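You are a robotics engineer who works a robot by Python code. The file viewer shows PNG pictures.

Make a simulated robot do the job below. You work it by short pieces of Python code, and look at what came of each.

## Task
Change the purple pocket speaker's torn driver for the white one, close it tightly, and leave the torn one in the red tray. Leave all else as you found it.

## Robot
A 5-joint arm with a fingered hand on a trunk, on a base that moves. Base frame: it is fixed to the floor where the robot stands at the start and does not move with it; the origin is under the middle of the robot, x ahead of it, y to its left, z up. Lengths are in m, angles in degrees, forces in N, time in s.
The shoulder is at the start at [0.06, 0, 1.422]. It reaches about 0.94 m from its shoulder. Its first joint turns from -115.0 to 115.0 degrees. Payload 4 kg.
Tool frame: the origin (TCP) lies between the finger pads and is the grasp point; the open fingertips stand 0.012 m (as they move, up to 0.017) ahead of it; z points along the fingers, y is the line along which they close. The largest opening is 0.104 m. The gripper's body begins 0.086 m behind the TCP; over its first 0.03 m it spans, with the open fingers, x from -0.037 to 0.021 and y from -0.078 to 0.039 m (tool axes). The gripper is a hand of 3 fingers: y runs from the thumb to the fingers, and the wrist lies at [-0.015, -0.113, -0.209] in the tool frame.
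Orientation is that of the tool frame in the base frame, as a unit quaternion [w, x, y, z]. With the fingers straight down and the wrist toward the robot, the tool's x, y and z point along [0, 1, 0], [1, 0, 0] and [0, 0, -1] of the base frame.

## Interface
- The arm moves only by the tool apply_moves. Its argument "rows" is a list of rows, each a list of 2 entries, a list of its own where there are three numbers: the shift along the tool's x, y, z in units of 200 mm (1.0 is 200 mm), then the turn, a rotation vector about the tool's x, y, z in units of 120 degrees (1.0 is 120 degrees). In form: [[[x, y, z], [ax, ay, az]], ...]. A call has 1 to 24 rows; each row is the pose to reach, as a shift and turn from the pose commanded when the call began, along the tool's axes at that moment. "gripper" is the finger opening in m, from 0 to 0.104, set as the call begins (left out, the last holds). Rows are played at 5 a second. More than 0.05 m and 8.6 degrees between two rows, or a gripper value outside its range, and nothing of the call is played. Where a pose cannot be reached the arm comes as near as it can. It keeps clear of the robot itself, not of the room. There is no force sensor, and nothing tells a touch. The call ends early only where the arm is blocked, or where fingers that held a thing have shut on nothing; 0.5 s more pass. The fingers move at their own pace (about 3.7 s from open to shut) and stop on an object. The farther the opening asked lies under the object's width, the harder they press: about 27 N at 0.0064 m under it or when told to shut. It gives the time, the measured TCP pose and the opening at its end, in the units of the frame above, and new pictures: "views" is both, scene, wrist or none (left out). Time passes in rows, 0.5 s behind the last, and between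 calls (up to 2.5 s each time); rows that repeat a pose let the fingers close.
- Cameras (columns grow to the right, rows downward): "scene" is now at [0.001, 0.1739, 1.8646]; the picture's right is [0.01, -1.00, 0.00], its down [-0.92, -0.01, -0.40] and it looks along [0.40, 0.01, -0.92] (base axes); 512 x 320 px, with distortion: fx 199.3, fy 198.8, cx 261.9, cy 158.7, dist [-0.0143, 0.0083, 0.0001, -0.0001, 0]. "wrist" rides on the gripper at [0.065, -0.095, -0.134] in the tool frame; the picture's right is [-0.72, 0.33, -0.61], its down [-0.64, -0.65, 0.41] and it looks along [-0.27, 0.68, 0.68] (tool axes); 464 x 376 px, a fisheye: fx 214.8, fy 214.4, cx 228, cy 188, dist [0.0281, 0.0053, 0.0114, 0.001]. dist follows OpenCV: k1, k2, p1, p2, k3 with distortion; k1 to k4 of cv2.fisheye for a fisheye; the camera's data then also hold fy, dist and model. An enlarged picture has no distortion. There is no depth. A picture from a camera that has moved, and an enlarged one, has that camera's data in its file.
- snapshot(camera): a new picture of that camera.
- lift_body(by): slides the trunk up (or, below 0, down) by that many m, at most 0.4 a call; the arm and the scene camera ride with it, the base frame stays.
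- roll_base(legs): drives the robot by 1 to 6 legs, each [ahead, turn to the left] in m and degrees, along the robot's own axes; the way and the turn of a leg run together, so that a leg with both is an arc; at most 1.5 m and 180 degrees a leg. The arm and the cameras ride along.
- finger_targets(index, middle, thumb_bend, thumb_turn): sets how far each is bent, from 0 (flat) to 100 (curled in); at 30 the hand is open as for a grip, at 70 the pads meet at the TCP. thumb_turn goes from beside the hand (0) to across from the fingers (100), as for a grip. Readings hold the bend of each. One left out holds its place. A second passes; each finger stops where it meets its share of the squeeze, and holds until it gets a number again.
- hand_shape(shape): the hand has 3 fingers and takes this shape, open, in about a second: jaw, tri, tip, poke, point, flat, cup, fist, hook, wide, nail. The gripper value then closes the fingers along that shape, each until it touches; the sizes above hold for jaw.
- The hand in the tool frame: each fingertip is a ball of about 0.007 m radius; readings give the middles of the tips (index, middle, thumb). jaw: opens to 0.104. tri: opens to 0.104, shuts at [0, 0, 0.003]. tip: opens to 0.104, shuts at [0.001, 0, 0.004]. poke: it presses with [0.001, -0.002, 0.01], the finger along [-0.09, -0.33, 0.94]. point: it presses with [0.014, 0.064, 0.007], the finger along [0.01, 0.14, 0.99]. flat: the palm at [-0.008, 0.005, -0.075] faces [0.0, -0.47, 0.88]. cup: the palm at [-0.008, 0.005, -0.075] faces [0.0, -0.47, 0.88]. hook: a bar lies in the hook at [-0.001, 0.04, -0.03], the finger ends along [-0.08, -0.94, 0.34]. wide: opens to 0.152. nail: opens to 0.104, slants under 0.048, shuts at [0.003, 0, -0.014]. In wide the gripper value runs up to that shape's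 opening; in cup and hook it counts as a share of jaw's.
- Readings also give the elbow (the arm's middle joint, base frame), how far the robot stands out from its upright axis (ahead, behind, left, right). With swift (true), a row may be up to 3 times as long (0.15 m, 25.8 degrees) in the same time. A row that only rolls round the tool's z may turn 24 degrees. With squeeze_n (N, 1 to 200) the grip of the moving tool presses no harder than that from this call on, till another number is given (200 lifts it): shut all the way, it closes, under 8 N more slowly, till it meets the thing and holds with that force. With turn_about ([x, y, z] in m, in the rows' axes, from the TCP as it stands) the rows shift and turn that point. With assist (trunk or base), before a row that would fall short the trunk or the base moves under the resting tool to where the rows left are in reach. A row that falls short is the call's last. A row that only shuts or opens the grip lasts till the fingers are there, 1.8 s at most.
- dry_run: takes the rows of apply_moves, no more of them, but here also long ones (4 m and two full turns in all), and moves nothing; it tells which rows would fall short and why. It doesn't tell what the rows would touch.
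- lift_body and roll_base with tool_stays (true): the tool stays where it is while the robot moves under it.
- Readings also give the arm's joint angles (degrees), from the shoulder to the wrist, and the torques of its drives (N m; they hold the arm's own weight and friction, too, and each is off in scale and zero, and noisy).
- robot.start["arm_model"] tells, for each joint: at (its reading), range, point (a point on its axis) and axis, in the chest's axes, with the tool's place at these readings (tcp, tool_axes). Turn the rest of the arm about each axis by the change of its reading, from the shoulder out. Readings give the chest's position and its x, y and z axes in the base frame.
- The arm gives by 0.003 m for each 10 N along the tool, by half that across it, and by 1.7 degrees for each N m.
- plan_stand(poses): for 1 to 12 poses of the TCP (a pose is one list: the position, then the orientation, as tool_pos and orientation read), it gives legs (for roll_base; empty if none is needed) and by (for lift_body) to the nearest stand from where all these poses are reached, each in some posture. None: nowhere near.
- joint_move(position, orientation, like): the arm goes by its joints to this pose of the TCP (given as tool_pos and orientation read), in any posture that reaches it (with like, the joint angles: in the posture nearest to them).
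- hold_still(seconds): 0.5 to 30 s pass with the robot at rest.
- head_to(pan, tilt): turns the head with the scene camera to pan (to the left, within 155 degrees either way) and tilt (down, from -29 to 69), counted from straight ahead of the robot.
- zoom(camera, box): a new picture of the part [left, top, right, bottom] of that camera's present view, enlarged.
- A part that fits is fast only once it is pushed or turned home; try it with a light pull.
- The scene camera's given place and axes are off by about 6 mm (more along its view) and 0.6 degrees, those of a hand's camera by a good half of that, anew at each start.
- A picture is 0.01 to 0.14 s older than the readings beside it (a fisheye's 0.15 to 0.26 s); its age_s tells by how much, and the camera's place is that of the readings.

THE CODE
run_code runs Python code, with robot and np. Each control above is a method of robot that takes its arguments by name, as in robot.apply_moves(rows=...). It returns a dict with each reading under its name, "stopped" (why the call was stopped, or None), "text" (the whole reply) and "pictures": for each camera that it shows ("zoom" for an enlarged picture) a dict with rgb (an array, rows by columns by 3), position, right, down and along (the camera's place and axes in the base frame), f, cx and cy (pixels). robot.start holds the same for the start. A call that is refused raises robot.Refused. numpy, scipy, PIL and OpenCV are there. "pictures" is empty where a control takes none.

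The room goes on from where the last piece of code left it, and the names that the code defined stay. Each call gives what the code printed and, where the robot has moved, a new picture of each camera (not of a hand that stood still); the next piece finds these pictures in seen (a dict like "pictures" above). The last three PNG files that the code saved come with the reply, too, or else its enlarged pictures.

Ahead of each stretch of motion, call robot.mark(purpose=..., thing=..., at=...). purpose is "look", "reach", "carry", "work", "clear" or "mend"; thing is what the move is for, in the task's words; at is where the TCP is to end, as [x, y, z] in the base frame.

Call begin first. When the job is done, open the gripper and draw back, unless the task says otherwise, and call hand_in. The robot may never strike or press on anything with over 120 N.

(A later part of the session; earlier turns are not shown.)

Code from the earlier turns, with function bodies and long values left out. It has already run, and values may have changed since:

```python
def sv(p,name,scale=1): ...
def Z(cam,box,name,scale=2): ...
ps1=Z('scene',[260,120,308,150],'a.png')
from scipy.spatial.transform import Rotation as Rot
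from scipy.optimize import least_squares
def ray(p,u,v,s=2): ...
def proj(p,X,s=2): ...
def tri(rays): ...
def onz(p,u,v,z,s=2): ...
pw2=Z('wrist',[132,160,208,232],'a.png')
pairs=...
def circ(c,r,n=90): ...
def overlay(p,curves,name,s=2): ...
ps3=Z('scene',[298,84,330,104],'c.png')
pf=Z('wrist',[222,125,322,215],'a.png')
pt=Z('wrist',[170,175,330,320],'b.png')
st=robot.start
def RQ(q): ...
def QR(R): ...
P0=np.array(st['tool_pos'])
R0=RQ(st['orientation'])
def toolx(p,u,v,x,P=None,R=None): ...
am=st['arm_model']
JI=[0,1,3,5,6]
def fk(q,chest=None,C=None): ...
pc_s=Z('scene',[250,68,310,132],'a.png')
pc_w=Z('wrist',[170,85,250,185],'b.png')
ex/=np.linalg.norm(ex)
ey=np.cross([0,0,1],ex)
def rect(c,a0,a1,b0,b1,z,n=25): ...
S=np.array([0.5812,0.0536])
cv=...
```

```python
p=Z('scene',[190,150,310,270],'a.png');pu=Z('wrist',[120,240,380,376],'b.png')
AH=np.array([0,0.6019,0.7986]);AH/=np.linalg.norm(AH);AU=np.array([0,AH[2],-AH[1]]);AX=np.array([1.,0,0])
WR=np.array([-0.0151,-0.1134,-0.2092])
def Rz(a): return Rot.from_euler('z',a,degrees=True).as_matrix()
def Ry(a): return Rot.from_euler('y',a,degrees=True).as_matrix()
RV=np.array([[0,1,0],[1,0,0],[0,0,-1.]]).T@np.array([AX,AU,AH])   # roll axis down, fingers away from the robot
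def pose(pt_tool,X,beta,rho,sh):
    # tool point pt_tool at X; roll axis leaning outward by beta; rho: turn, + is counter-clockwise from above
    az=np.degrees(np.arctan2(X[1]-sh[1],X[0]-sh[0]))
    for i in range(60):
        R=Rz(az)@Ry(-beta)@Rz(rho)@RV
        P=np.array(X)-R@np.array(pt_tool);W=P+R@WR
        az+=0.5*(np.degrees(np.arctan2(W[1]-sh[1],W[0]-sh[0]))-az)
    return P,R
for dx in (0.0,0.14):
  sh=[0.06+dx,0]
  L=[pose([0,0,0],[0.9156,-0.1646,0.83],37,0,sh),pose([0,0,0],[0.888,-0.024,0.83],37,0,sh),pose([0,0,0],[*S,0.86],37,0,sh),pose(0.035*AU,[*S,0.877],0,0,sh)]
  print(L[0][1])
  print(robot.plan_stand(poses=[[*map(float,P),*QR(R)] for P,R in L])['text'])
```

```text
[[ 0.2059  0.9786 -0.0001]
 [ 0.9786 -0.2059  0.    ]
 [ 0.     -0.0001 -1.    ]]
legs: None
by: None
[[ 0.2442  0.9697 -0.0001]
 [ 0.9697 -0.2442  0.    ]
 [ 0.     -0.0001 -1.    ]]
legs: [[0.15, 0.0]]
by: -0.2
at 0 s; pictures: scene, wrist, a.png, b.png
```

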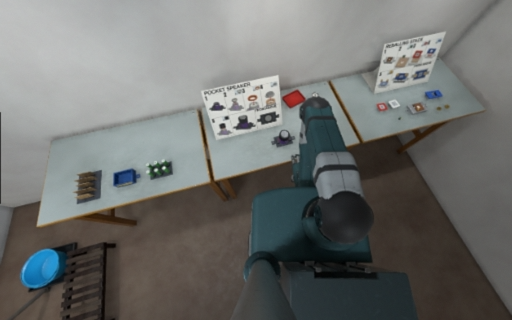

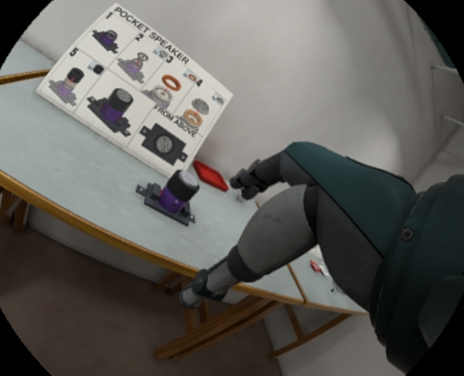

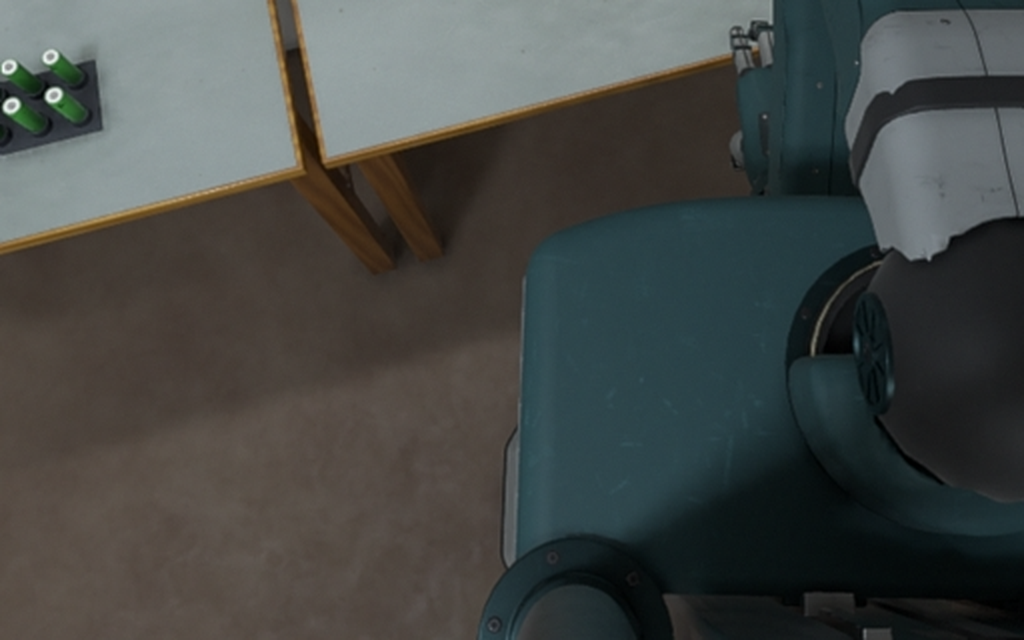

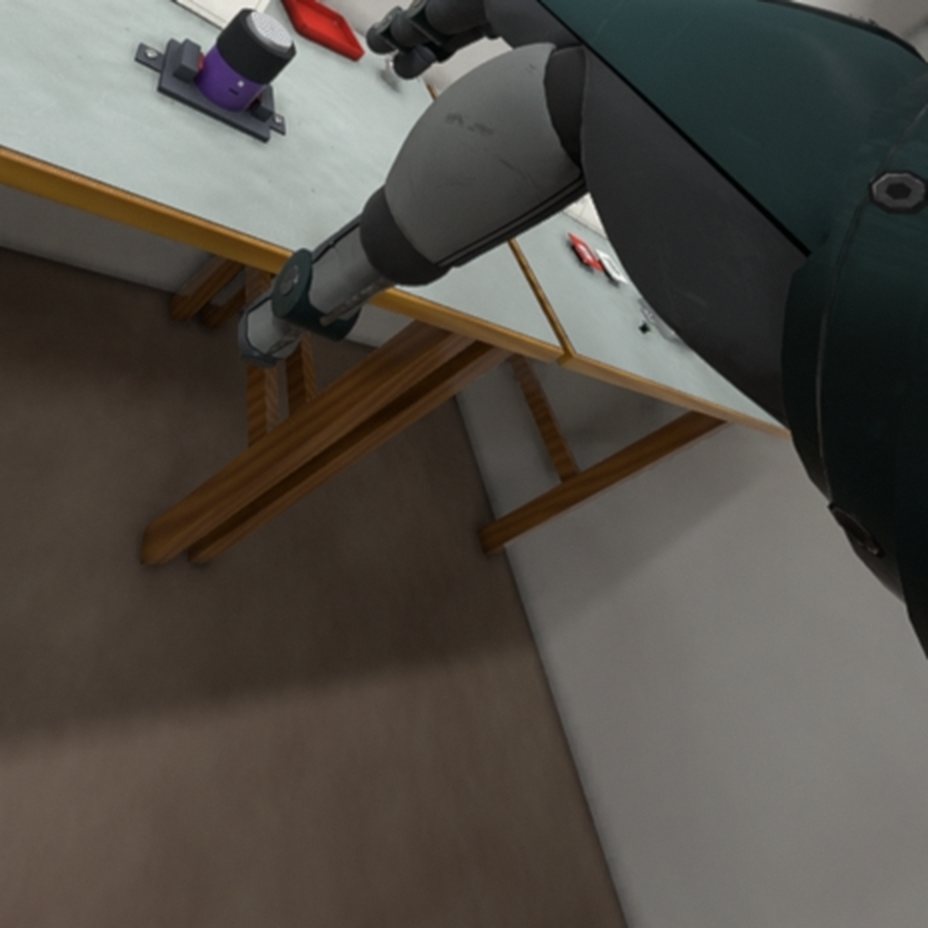

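```python
print(onz(p,440,255,0),onz(pu,150,560,0))
robot.mark(purpose='reach',thing="purple pocket speaker's screw ring",at=[0.494,0.026,0.959])
r=robot.roll_base(legs=[[0.15,0.0]]);print(r['text']);last=r
def fishproj(p,X):
    d=np.atleast_2d(X)-np.array(p['position']);c=np.c_[d@p['right'],d@p['down'],d@p['along']]
    if p.get('model')=='fisheye':
        rr=np.hypot(c[:,0],c[:,1]);th=np.arctan2(rr,c[:,2]);k=p['dist'];td=th*(1+k[0]*th**2+k[1]*th**4+k[2]*th**6+k[3]*th**8)
        return np.c_[p['cx']+p['f']*td*c[:,0]/rr,p['cy']+p['fy']*td*c[:,1]/rr]
    return np.c_[p['cx']+p['f']*c[:,0]/c[:,2],p['cy']+p['f']*c[:,1]/c[:,2]]
def look(cam,X,half,name=None):
    p=robot.snapshot(camera=cam)['pictures'][cam]
    u,v=fishproj(p,X)[0];h=p['f']*np.arctan(half/np.linalg.norm(np.array(X)-p['position']))
    H,W=p['rgb'].shape[:2]
    box=[max(0,u-h),max(0,v-h),min(W,u+h),min(H,v+h)]
    q=robot.zoom(camera=cam,box=[float(b) for b in box])['pictures']['zoom']
    if name: sv(q,name,2)
    return q
ps4=look('scene',[*S,0.84],0.08,'a.png');pw4=look('wrist',[*S,0.84],0.08,'b.png')
```

```text
[ 0.3995  0.4199 -0.    ] [ 0.6359 -0.3626  0.    ]
time_s: 1.7
tool_pos: [0.4964, 0.026, 0.958]
orientation: [0.157, 0.686, 0.685, 0.188]
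finger_gap: 0.1037
shape: jaw
bend: [30.0, 30.0, 30.0, 97.0]
fingertips: [[0.0057, 0.0581, 0.0036], [-0.0112, 0.0588, 0.0038], [0.0004, -0.0589, 0.002]]
joint angles: [-1.8, 97.0, 0.0, 132.8, 0.0, -115.1, 2.8]
joint torques: [-0.36, -11.62, -0.07, 5.13, -0.01, -0.86, 0.06]
elbow: [0.5406, 0.0108, 1.3459]
trunk travel left (down, up): [-0.935, 0.055]
robot x, y, heading: [0.151, -0.0012, -0.2]
stands out: [0.465, 0.286, 0.326, 0.326]
chest position: [0.1528, 0.0001, 1.424]
chest axes: [[1.0, -0.0018, -0.0012], [0.0018, 1.0, -0.0001], [0.0012, 0.0001, 1.0]]
head pan, tilt: [0.8, 66.7]
at 2 s; pictures: scene, wrist, a.png, b.png
```

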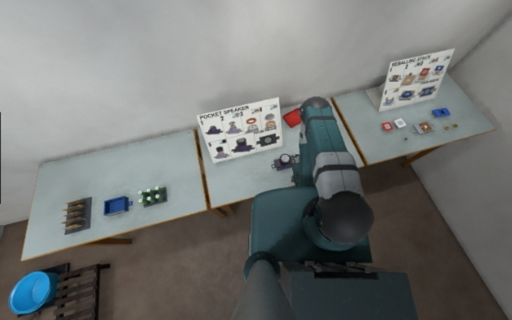

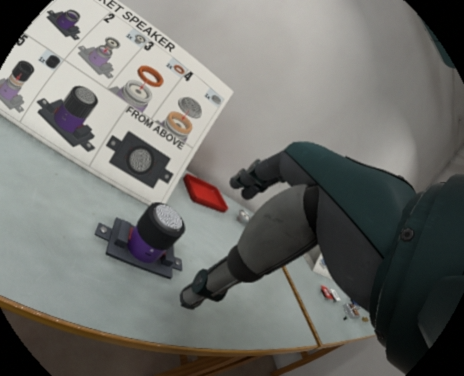

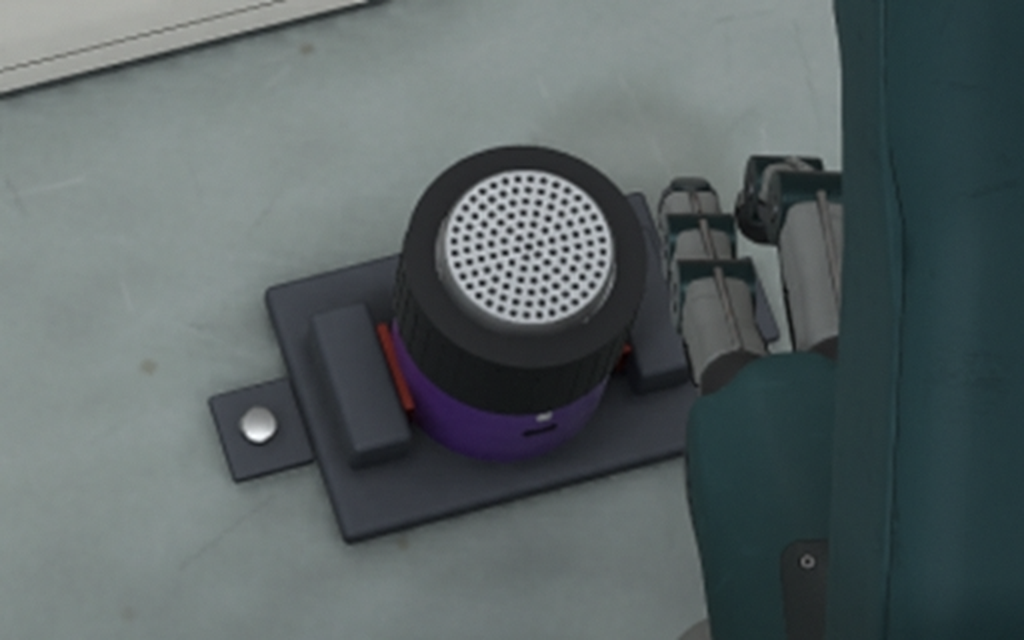

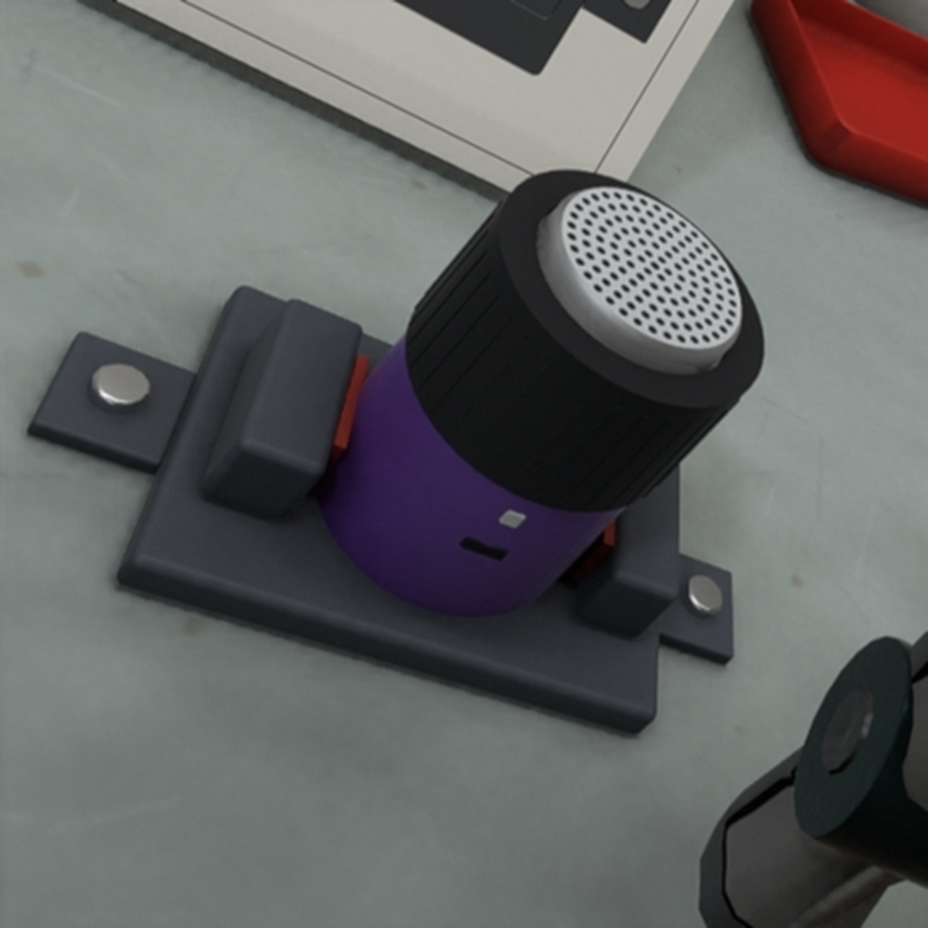

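```python
OBS=[]  # (camera, picture, shot id, tool pose, {name:(u,v)})
def addobs(cam,p,rd,pts): OBS.append((cam,{k:v for k,v in p.items() if k!='rgb'},rd['time_s'],(np.array(rd['tool_pos']),RQ(rd['orientation'])),pts))
addobs('scene',ps1,st,{k:v[0] for k,v in pairs.items() if not k.startswith('tab')})
addobs('wrist',pw2,st,{k:v[1] for k,v in pairs.items() if not k.startswith('tab')})
addobs('scene',ps4,last,{'screwL':(258,424),'grille':(528,246),'led':(544,416),'port':(539,430),'spot1':(149,367),'spot2':(307,49),'spot4':(404,544)})
addobs('wrist',pw4,last,{'screwL':(121,383),'screwR':(706,594),'grille':(652,267),'led':(512,518),'port':(484,548),'spot1':(32,269),'spot2':(419,184),'spot3':(796,580),'spot4':(193,626)})
pd4=look('wrist',[0.9156,-0.1646,0.82],0.06,'a.png')
r=robot.finger_targets(index=10,middle=10,thumb_bend=72);print(r['text']);last=r
def uh(r): return np.array(r['fingertips'])@np.array([AX,AU,AH]).T
print(uh(r))
pf2=Z('wrist',[200,110,330,240],'b.png')
pg2=Z('scene',[275,135,320,180],'c.png')
```

```text
time_s: 3.6
tool_pos: [0.4955, 0.0253, 0.958]
orientation: [0.157, 0.686, 0.685, 0.189]
finger_gap: 0.0748
shape: fingers
bend: [10.0, 10.0, 73.0, 98.0]
fingertips: [[0.009, 0.0846, -0.0126], [-0.0106, 0.0923, -0.0068], [0.0063, -0.0048, 0.0016]]
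joint angles: [-1.8, 97.1, 0.0, 132.7, 0.0, -115.1, 2.8]
joint torques: [-0.19, -11.36, -0.18, 5.09, 0.02, -0.95, 0.03]
elbow: [0.5433, 0.011, 1.3445]
trunk travel left (down, up): [-0.935, 0.055]
robot x, y, heading: [0.1509, -0.0012, -0.2]
stands out: [0.464, 0.286, 0.326, 0.326]
chest position: [0.1507, -0.0002, 1.4252]
chest axes: [[1.0, -0.0018, 0.0], [0.0018, 1.0, -0.0001], [0.0, 0.0001, 1.0]]
head pan, tilt: [0.8, 66.7]
[[ 0.009   0.0751  0.0409]
 [-0.0106  0.0778  0.0501]
 [ 0.0063 -0.0048 -0.0016]]
at 4 s; pictures: scene, wrist, a.png, b.png, c.png
```

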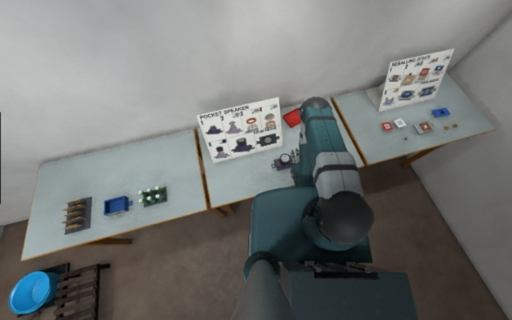

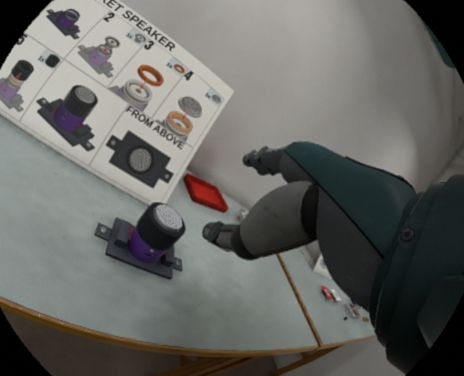

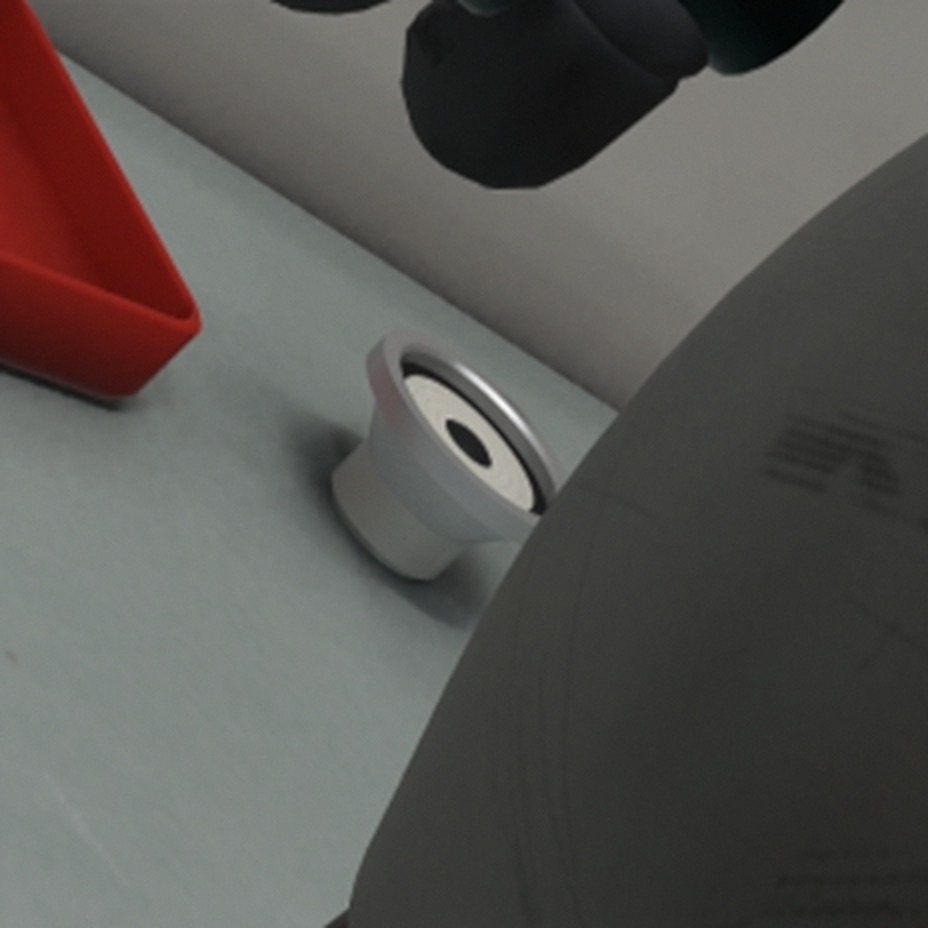

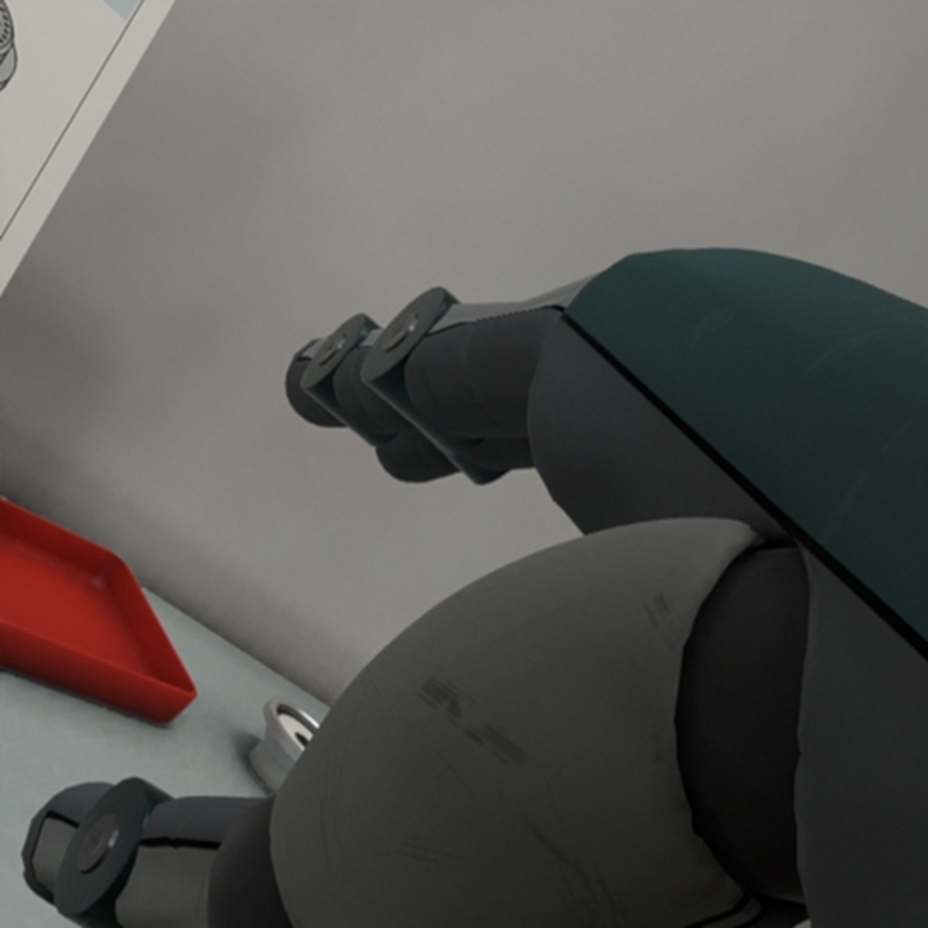

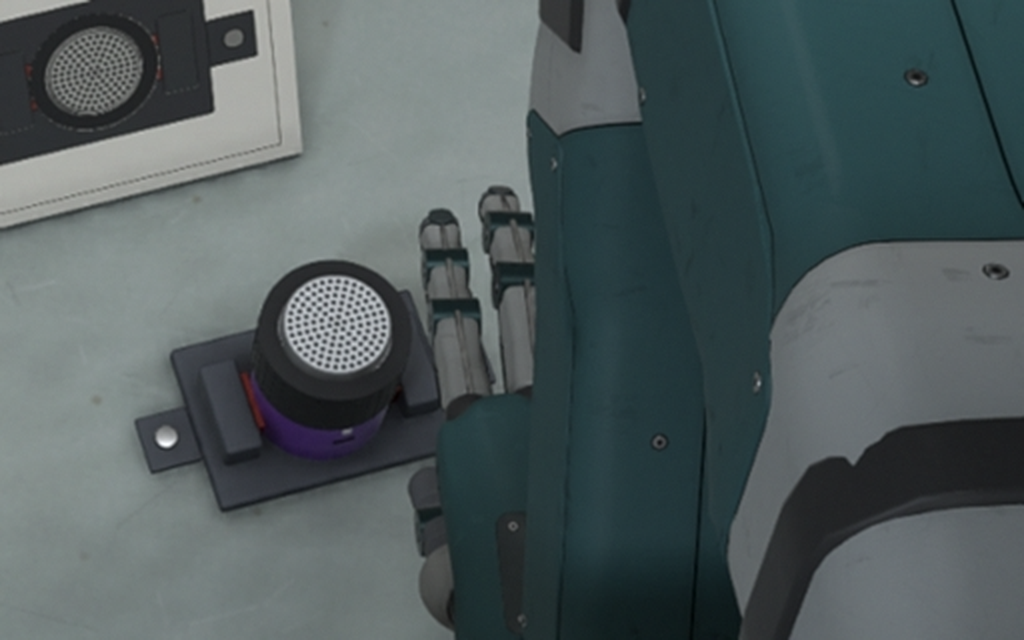

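```python
Pl,Rl=np.array(last['tool_pos']),RQ(last['orientation'])
B=np.array([AX,AU,AH])
print('bend10',[B@toolx(pf2,*uv,x,Pl,Rl) for uv,x in [((402,331),0.021),((333,348),0.0185),((325,385),0.009)]])
r=robot.finger_targets(index=0,middle=0,thumb_bend=72);last=r
print(r['bend'],uh(r))
pf3=Z('wrist',[232,125,302,185],'a.png')
pg3=Z('scene',[280,140,312,166],'b.png')
print(last['tool_pos'],last['orientation'],last['chest position'])
```

```text
bend10 [array([ 0.021 ,  0.0626, -0.0173]), array([0.0185, 0.0653, 0.0118]), array([0.009 , 0.0688, 0.0374])]
[0.0, 0.0, 84.0, 82.0] [[ 0.0127  0.0913  0.0382]
 [-0.0109  0.0969  0.0471]
 [ 0.0078 -0.0025 -0.0011]]
[0.4956, 0.0253, 0.958] [0.156, 0.687, 0.685, 0.188] [0.1508, -0.0002, 1.4252]
at 5 s; pictures: scene, wrist, a.png, b.png
```

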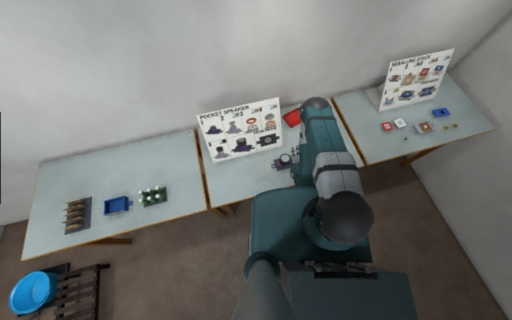

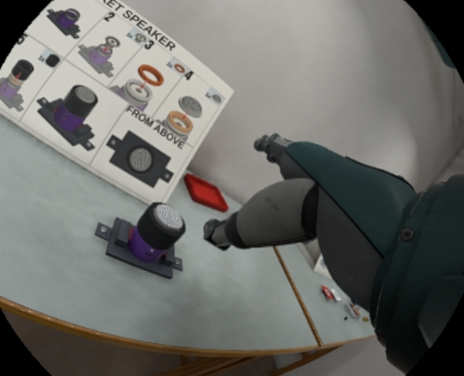

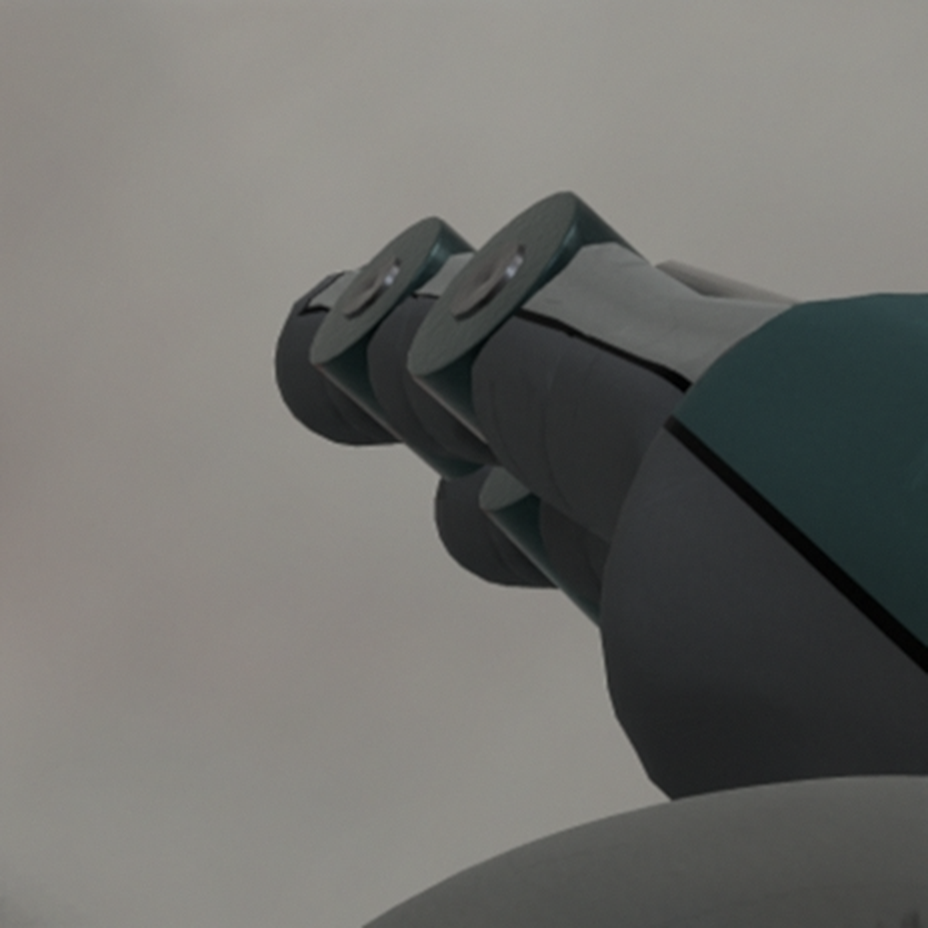

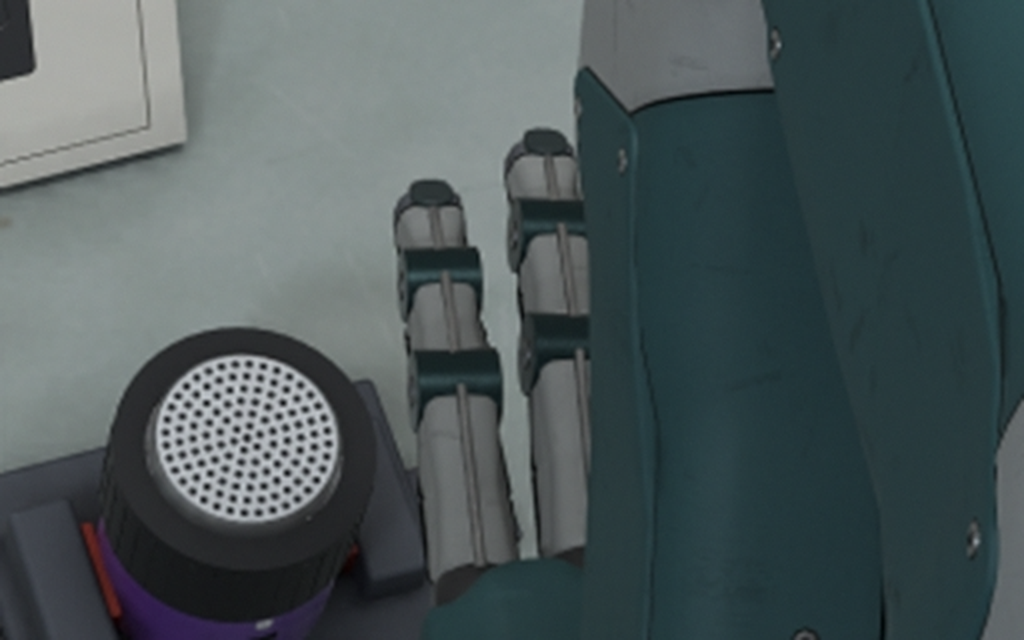

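```python
TIPOBS=[(pf,st,0,(115,597)),(pf,st,1,(218,688))]
def bundle(verbose=True):
    names=sorted({k for o in OBS for k in o[4]});shots=sorted({o[2] for o in OBS})
    X0=[]
    for n in names:
        X0.append(tri([ray(o[1],*o[4][n]) for o in OBS if n in o[4]])[0])
    def unpack(x): return x[:12],x[12:12+6*len(shots)].reshape(-1,6),x[12+6*len(shots):12+12*len(shots)].reshape(-1,6),x[12+12*len(shots):].reshape(-1,3)
    def res(x):
        c,sw,ss,X=unpack(x);out=[c[:3]/0.002,c[3:6]/0.004,c[6:9]/0.005,c[9:12]/0.007,(sw[:,:3]/0.0004).ravel(),(sw[:,3:]/0.001).ravel(),(ss[:,:3]/0.001).ravel(),(ss[:,3:]/0.001).ravel()]
        for cam,p,t,tp,pts in OBS:
            q=corr(p,cam,c,(sw if cam=='wrist' else ss)[shots.index(t)])
            for n,uv in pts.items(): out.append((proj(q,X[names.index(n)])[0]-uv)/1.5)
        return np.concatenate(out)
    sol=least_squares(res,np.r_[np.zeros(12+12*len(shots)),np.ravel(X0)],loss='soft_l1',f_scale=2,x_scale=0.001)
    c,sw,ss,X=unpack(sol.x);sd=np.sqrt(np.diag(np.linalg.inv(sol.jac.T@sol.jac)));sc,_,_,sX=unpack(sd)
    if verbose:
        print('cost',sol.cost,len(sol.fun),'cal',c,sc)
        for n,a,b in zip(names,X,sX): print(n,a,b)
    return c,dict(zip(names,X))
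def corr(p,cam,c=None,e=np.zeros(6)):
    c=CAL if c is None else c
    k=c[:6] if cam=='wrist' else c[6:]
    M=np.array([p['right'],p['down'],p['along']]).T
    q=dict(p);q['position']=np.array(p['position'])+M@k[:3]+e[:3]
    M=M@Rot.from_rotvec(k[3:]+e[3:]).as_matrix();q['right'],q['down'],q['along']=M.T
    return q
addobs('wrist',pd4,{'time_s':1.7,'tool_pos':[0.4964,0.026,0.958],'orientation':[0.157,0.686,0.685,0.188]},{'drv':(469,442)})
addobs('scene',ps3,st,{'drv':(549,353)})
CAL,PT=bundle()
for n,p,uv,x in [('ip',pf2,(98,843),0.016),('ttip',pf2,(85,842),0.0063),('tmcp',pf2,(300,890),0.004),('pip',pf3,(490,282),0.021),('dip',pf3,(373,286),0.020),('tip',pf3,(350,372),0.0127),('mtip',pf3,(500,522),-0.0109)]:
    print(n,B@toolx(p,*uv,x,Pl,Rl),B@toolx(corr(p,'wrist'),*uv,x,Pl,Rl))
for n,a,b in [('pip',(490,282),(414,392)),('dip',(373,286),(404,289)),('tip',(350,372),(428,220)),('mtip',(500,522),(540,170))]:
    X,e=tri([ray(corr(pf3,'wrist'),*a),ray(corr(pg3,'scene'),*b)]);print(n,B@Rl.T@(X-Pl),e)
```

```text
cost 8.361021887501082 108 cal [-0.      0.0002  0.     -0.0049 -0.0067 -0.0019 -0.0003 -0.0006 -0.0007  0.     -0.0003 -0.0011] [0.0019 0.0019 0.0019 0.0035 0.0039 0.0036 0.0036 0.004  0.0039 0.0038 0.0036 0.0036]
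drv [ 0.9233 -0.1668  0.8164] [0.0044 0.0034 0.0042]
grille [0.5868 0.054  0.8755] [0.0025 0.0024 0.0026]
led [0.5597 0.0461 0.8322] [0.0025 0.0024 0.0027]
port [0.5597 0.0462 0.8227] [0.0025 0.0024 0.0027]
screwL [0.5684 0.1158 0.8018] [0.0026 0.0024 0.0028]
screwR [ 0.6046 -0.0075  0.8012] [0.0028 0.0025 0.003 ]
spot1 [0.5865 0.1435 0.7949] [0.0026 0.0025 0.0029]
spot2 [0.6789 0.1013 0.7943] [0.0029 0.0026 0.0032]
spot3 [ 0.6335 -0.0327  0.7943] [0.0029 0.0026 0.0031]
spot4 [0.5385 0.0787 0.7957] [0.0025 0.0024 0.0028]
ip [ 0.016  -0.004  -0.0324] [ 0.016  -0.0052 -0.0319]
ttip [ 0.0063 -0.0068 -0.0021] [ 0.0063 -0.0083 -0.0014]
tmcp [ 0.004   0.0051 -0.0493] [ 0.004  0.004 -0.049]
pip [ 0.021   0.0769 -0.0159] [ 0.021   0.0759 -0.0145]
dip [0.02   0.0828 0.0098] [0.02   0.0816 0.0115]
tip [0.0127 0.0841 0.0267] [0.0127 0.0827 0.0285]
mtip [-0.0109  0.0913  0.0437] [-0.0109  0.0898  0.0453]
pip [ 0.0185  0.0814 -0.0027] [np.float64(0.0008933670186087136), np.float64(0.0008933670186087418)]
dip [0.0182 0.086  0.0218] [np.float64(0.0007149439906165715), np.float64(0.0007149439906166063)]
tip [0.0108 0.0876 0.0407] [np.float64(0.0012882542488085), np.float64(0.001288254248808457)]
mtip [-0.0117  0.0921  0.0512] [np.float64(0.0012088264492996366), np.float64(0.0012088264492996555)]
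at 5 s; pictures: none, as the robot has not moved
```

```python
SH=np.array([0.2110,0.0])
Pc=np.array([0.4957,0.0255,0.958]);Rc=Rot.from_quat([[0.686,0.685,0.188,0.157],[0.686,0.685,0.189,0.157],[0.687,0.685,0.188,0.156]]).mean().as_matrix()
def params(P,R,pt):
    W=P+R@WR;az=np.degrees(np.arctan2(W[1]-SH[1],W[0]-SH[0]));M=Rz(-az)@R@RV.T
    d=M@np.array([0,0,-1.]);beta=np.degrees(np.arctan2(d[0],-d[2]));N=Ry(beta)@M
    return np.r_[P+R@pt,beta,np.degrees(np.arctan2(N[1,0],N[0,0]))]
def torows(L):
    return [[[float(v) for v in Rc.T@(P-Pc)/0.2],[float(v) for v in np.degrees(Rot.from_matrix(Rc.T@R).as_rotvec())/120]] for P,R in L]
def path(pt,wps,step=0.03,ang=8.0,ease=True):
    # waypoints (x,y,z,beta,rho[,step]) of tool point pt
    q=params(Pc,Rc,pt);D=[q];T=[0]
    pp=pose(pt,q[:3],q[3],q[4],SH)
    for w in wps:
        s=w[5] if len(w)>5 else step;w=np.array(w[:5],float)
        for t in np.linspace(0,1,21)[1:]:
            v=q+(w-q)*t;pn=pose(pt,v[:3],v[3],v[4],SH)
            T.append(T[-1]+1e-6+max(np.linalg.norm(pn[0]-pp[0])/s,np.degrees(Rot.from_matrix(pp[1].T@pn[1]).magnitude())/ang));D.append(v);pp=pn
        q=w
    D=np.array(D);T=np.array(T)
    n=int(np.ceil(T[-1]+(1 if ease else 0)));wt=np.ones(n)
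    if ease and n>2: wt[0]=wt[-1]=0.5
    ts=np.cumsum(wt)/wt.sum()*T[-1]
    V=np.array([np.interp(ts,T,D[:,i]) for i in range(5)]).T
    return [pose(pt,v[:3],v[3],v[4],SH) for v in V]
LOG=[]
def report(r):
    P=np.array(r['tool_pos']);R=RQ(r['orientation'])
    print('t',r['time_s'],'stop',r['stopped'],'pos',P,'err mm',np.round((P-Pc)*1000,1),'deg',np.round(np.degrees(Rot.from_matrix(R@Rc.T).as_rotvec()),2),'gap',r['finger_gap'])
    print('  q',r['joint angles'],'tq',r['joint torques'],'bend',r['bend'],'tips',r['fingertips'],'chest',r['chest position'])
def play(L,quiet=False,**kw):
    global Pc,Rc,last
    k=int(np.ceil(len(L)/24));m=int(np.ceil(len(L)/k))
    for i in range(0,len(L),m):
        part=L[i:i+m];r=robot.apply_moves(rows=torows(part),**kw);kw={k:v for k,v in kw.items() if k=='views'}
        Pc,Rc=part[-1];last=r;LOG.append((Pc,Rc,{k:v for k,v in r.items() if k!='pictures'}))
        if not quiet: report(r)
        if r['stopped'] or np.linalg.norm(np.array(r['tool_pos'])-Pc)>0.012:
            print(r['text']);raise RuntimeError('move fell short')
    return r
def mark(purpose,thing,L): robot.mark(purpose=purpose,thing=thing,at=[float(v) for v in L[-1][0]])
CP=np.array([0.002,0.038,-0.005])@B
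print(params(Pc,Rc,CP))
L=path(CP,[(0.584,0.054,0.96,0,-165)],ang=8.3);print(len(L))
tipsT=np.array(last['fingertips'])
print(np.array([min((P+tipsT@R.T)[:,2]) for P,R in L]))
d=robot.dry_run(rows=torows(L));print(d['text'])
```

```text
[ 0.5071  0.026   0.9947 65.2846 -2.8668]
22
[0.9566 0.9573 0.9586 0.9603 0.9624 0.9647 0.9655 0.9557 0.9464 0.9378 0.93   0.9232 0.9174 0.9127 0.9092 0.9067 0.9053 0.9047 0.905  0.9058 0.9071 0.9079]
every row is in reach
fingertips at the last pose, as now bent (base frame): [[0.539, 0.021, 0.917], [0.525, 0.04, 0.907], [0.622, 0.067, 0.956]]
at 5 s; pictures: scene, wrist
```

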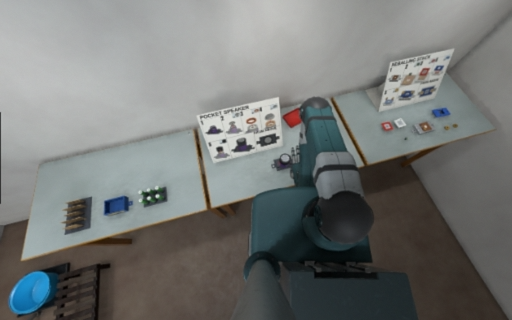

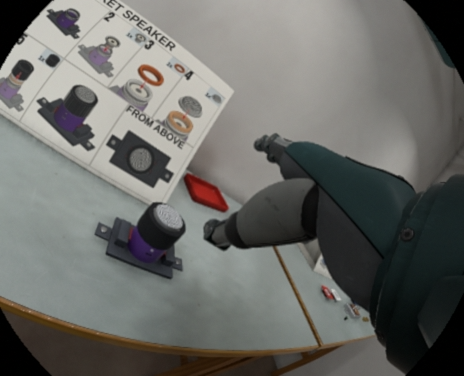

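```python
mark('reach',"purple pocket speaker's screw ring",L)
play(L)
pw5=look('wrist',[0.584,0.054,0.84],0.09,'a.png');r5=last
r=robot.lift_body(by=-0.2,tool_stays=True);last=r;report(r);r6=r
pw6=look('wrist',[0.584,0.054,0.84],0.09,'b.png');ps6=look('scene',[0.584,0.054,0.86],0.09,'c.png')
```

```text
t 9.8 stop None pos [0.617  0.0706 0.9547] err mm [-0.3 -1.8 -0.3] deg [-0.    0.21  0.01] gap 0.1063
  q [-10.8, 63.3, 0.0, 113.9, 0.0, 3.0, 164.9] tq [0.13, -16.0, -0.26, -1.52, -0.06, -0.06, 0.0] bend [0.0, 0.0, 33.0, 100.0] tips [[0.0118, 0.096, -0.0239], [-0.0109, 0.1057, -0.0207], [0.0056, -0.0211, 0.0062]] chest [0.1509, -0.0002, 1.4252]
t 12.3 stop None pos [0.6157 0.0712 0.9565] err mm [-1.6 -1.2  1.5] deg [-0.06  0.12 -0.02] gap 0.1063
  q [-10.8, 62.5, 0.0, 114.4, 0.0, 3.3, 164.8] tq [0.03, -15.81, -0.13, -1.52, -0.01, -0.09, 0.0] bend [0.0, 0.0, 33.0, 100.0] tips [[0.0118, 0.096, -0.0239], [-0.0109, 0.1057, -0.0207], [0.0056, -0.0211, 0.0062]] chest [0.1499, -0.0004, 1.4203]
at 12 s; pictures: scene, wrist, a.png, b.png, c.png
```

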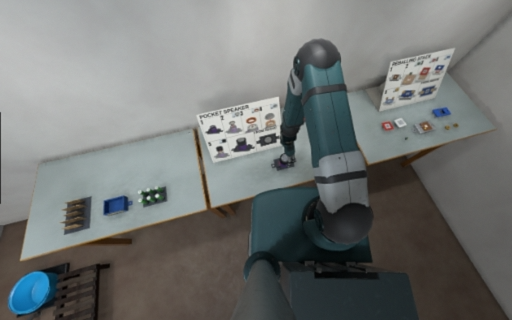

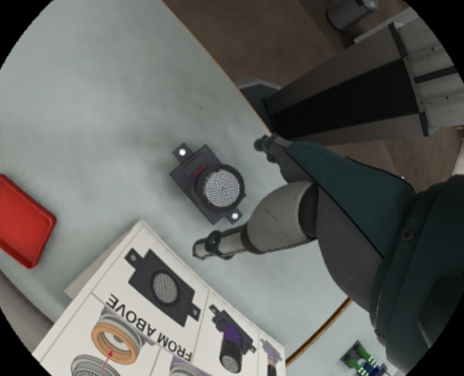

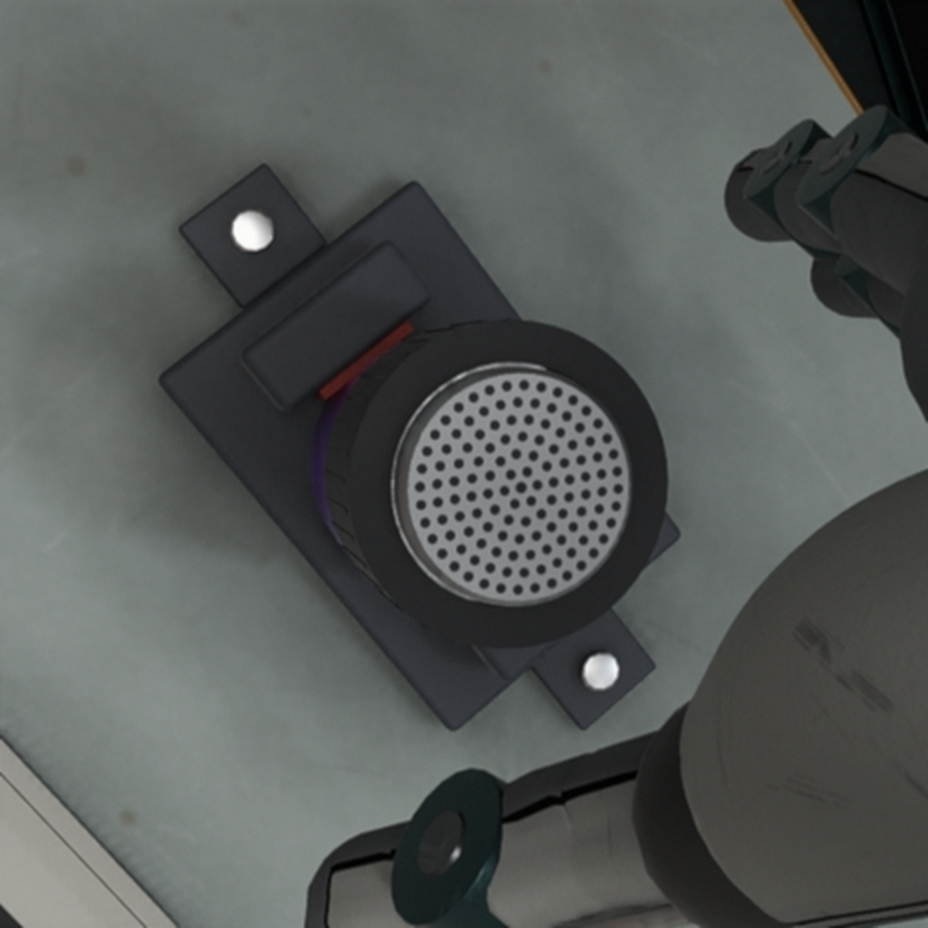

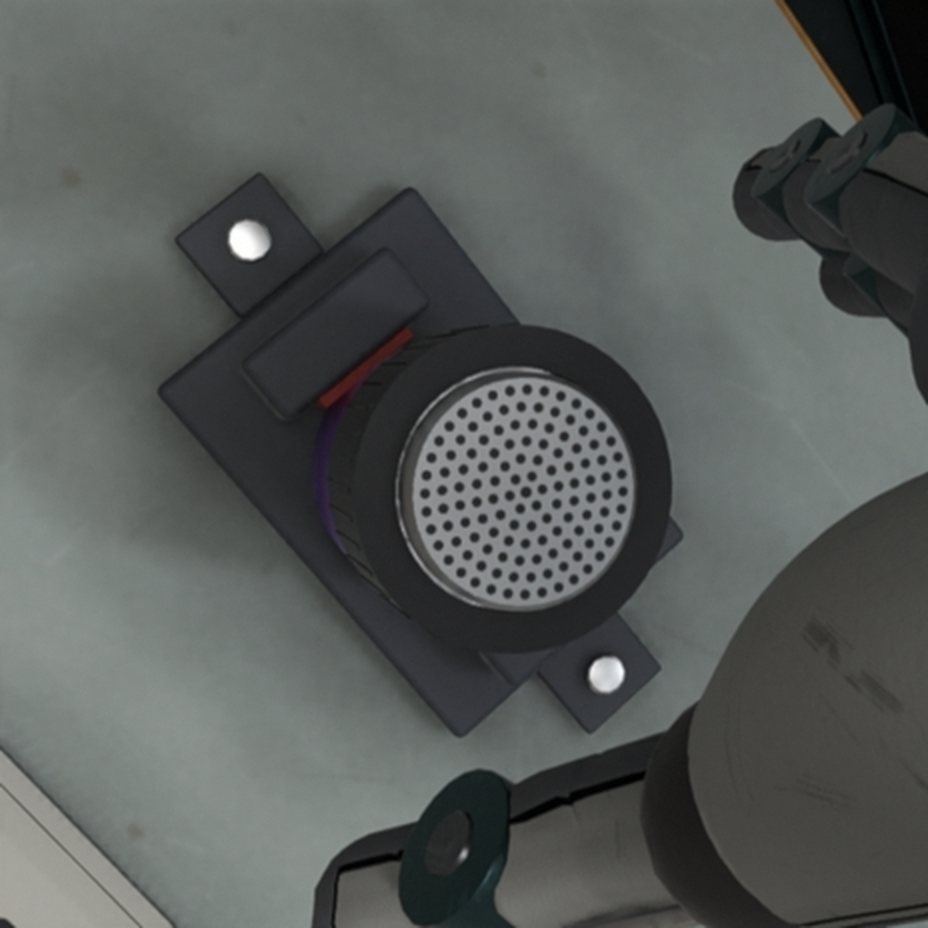

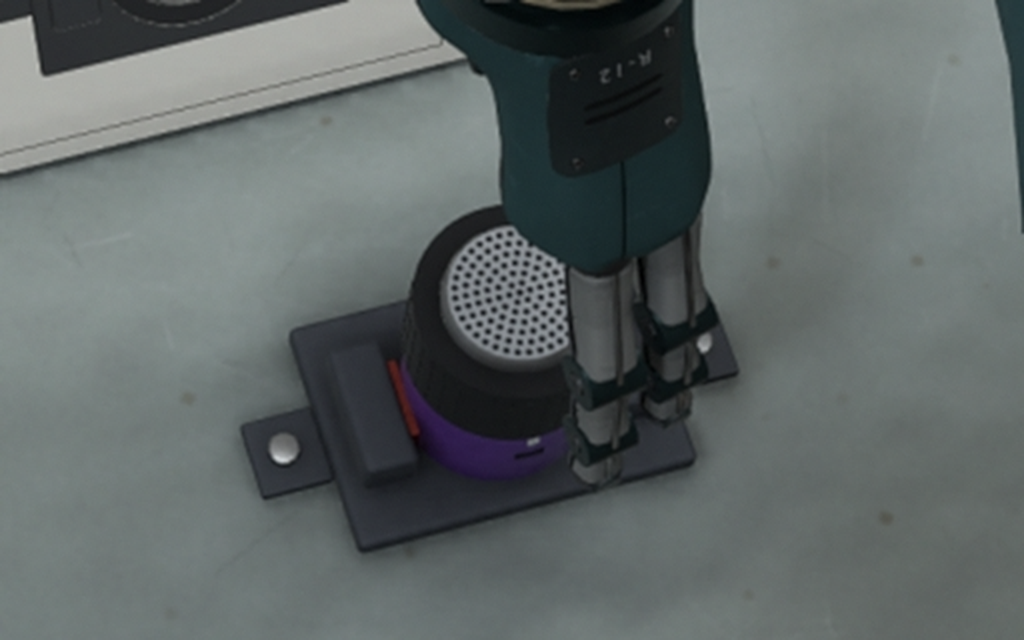

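```python
print(r5['text']);print();print(r6['text']);print(uh(r6))
addobs('wrist',pw5,r5,{'screwL':(600,670),'screwR':(252,230),'grille':(521,487),'spot2':(128,817),'spot3':(76,166)})
addobs('wrist',pw6,r6,{'screwL':(606,674),'screwR':(249,240),'grille':(526,492),'spot2':(135,831),'spot3':(70,178)})
addobs('scene',ps6,r6,{'screwL':(284,448),'grille':(518,292),'led':(533,441),'port':(529,455),'spot1':(188,398),'spot2':(326,120),'spot3':(773,262),'spot4':(409,552)})
CAL,PT=bundle()
```

```text
time_s: 9.8
tool_pos: [0.617, 0.0706, 0.9547]
orientation: [-0.268, 0.804, -0.504, 0.167]
finger_gap: 0.1063
shape: fingers
bend: [0.0, 0.0, 33.0, 100.0]
fingertips: [[0.0118, 0.096, -0.0239], [-0.0109, 0.1057, -0.0207], [0.0056, -0.0211, 0.0062]]
joint angles: [-10.8, 63.3, 0.0, 113.9, 0.0, 3.0, 164.9]
joint torques: [0.13, -16.0, -0.26, -1.52, -0.06, -0.06, 0.0]
elbow: [0.5225, 0.0587, 1.5431]
joints allow a turn about the tool's z of: [0.0, 0.0]
trunk travel left (down, up): [-0.935, 0.055]
robot x, y, heading: [0.1509, -0.0012, -0.2]
stands out: [0.509, 0.286, 0.326, 0.326]
chest position: [0.1509, -0.0002, 1.4252]
chest axes: [[1.0, -0.0018, -0.0001], [0.0018, 1.0, -0.0001], [0.0001, 0.0001, 1.0]]
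head pan, tilt: [0.8, 66.7]

time_s: 12.3
tool_pos: [0.6157, 0.0712, 0.9565]
orientation: [-0.268, 0.804, -0.504, 0.168]
finger_gap: 0.1063
shape: fingers
bend: [0.0, 0.0, 33.0, 100.0]
fingertips: [[0.0118, 0.096, -0.0239], [-0.0109, 0.1057, -0.0207], [0.0056, -0.0211, 0.0062]]
joint angles: [-10.8, 62.5, 0.0, 114.4, 0.0, 3.3, 164.8]
joint torques: [0.03, -15.81, -0.13, -1.52, -0.01, -0.09, 0.0]
elbow: [0.5246, 0.0592, 1.5422]
out of reach, approached as far as the arm can: row 1
trunk travel left (down, up): [-0.931, 0.059]
robot x, y, heading: [0.1509, -0.0012, -0.2]
stands out: [0.509, 0.286, 0.326, 0.326]
chest position: [0.1499, -0.0004, 1.4203]
chest axes: [[1.0, -0.0018, 0.0], [0.0018, 1.0, -0.0001], [0.0, 0.0001, 1.0]]
head pan, tilt: [0.8, 66.7]
[[ 0.0118  0.091   0.0387]
 [-0.0109  0.0969  0.0471]
 [ 0.0056 -0.0206 -0.0077]]
cost 37.90118913485291 168 cal [-0.0004 -0.0017 -0.     -0.004  -0.003  -0.0058 -0.0017 -0.0005  0.0012  0.001   0.0013 -0.0007] [0.0015 0.001  0.0014 0.0027 0.0026 0.0027 0.0031 0.0031 0.0035 0.0026 0.0027 0.0034]
drv [ 0.9202 -0.1657  0.8215] [0.0031 0.0014 0.0031]
grille [0.5862 0.0543 0.8785] [0.0012 0.0005 0.002 ]
led [0.5592 0.0464 0.8353] [0.0013 0.0005 0.0022]
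port [0.559  0.0465 0.8261] [0.0013 0.0005 0.0022]
screwL [0.5682 0.1156 0.8046] [0.0012 0.0007 0.0022]
screwR [ 0.6038 -0.0071  0.805 ] [0.0013 0.0005 0.0023]
spot1 [0.5864 0.1431 0.7976] [0.0014 0.0007 0.0023]
spot2 [0.6783 0.1011 0.7975] [0.0016 0.0007 0.0024]
spot3 [ 0.6322 -0.0323  0.7986] [0.0014 0.0005 0.0024]
spot4 [0.5384 0.0787 0.7987] [0.0012 0.0006 0.0022]
at 12 s; pictures: none, as the robot has not moved
```

```python
P6,R6=np.array(r6['tool_pos']),RQ(r6['orientation'])
T6=P6+np.array(r6['fingertips'])@R6.T
pg6=look('scene',T6[:2].mean(0)+[0.01,0,0.03],0.04)
overlay(corr(pg6,'scene'),[T6],'a.png')
pf6=Z('wrist',[245,128,295,172],'b.png');overlay(corr(pf6,'wrist'),[T6],'b.png')
overlay(corr(pg3,'scene'),[Pl+np.array([[0.0127,0.0913,0.0382],[-0.0109,0.0969,0.0471]])@B@Rl.T],'c.png')
```

```text
at 12 s; pictures: a.png, b.png, c.png
```

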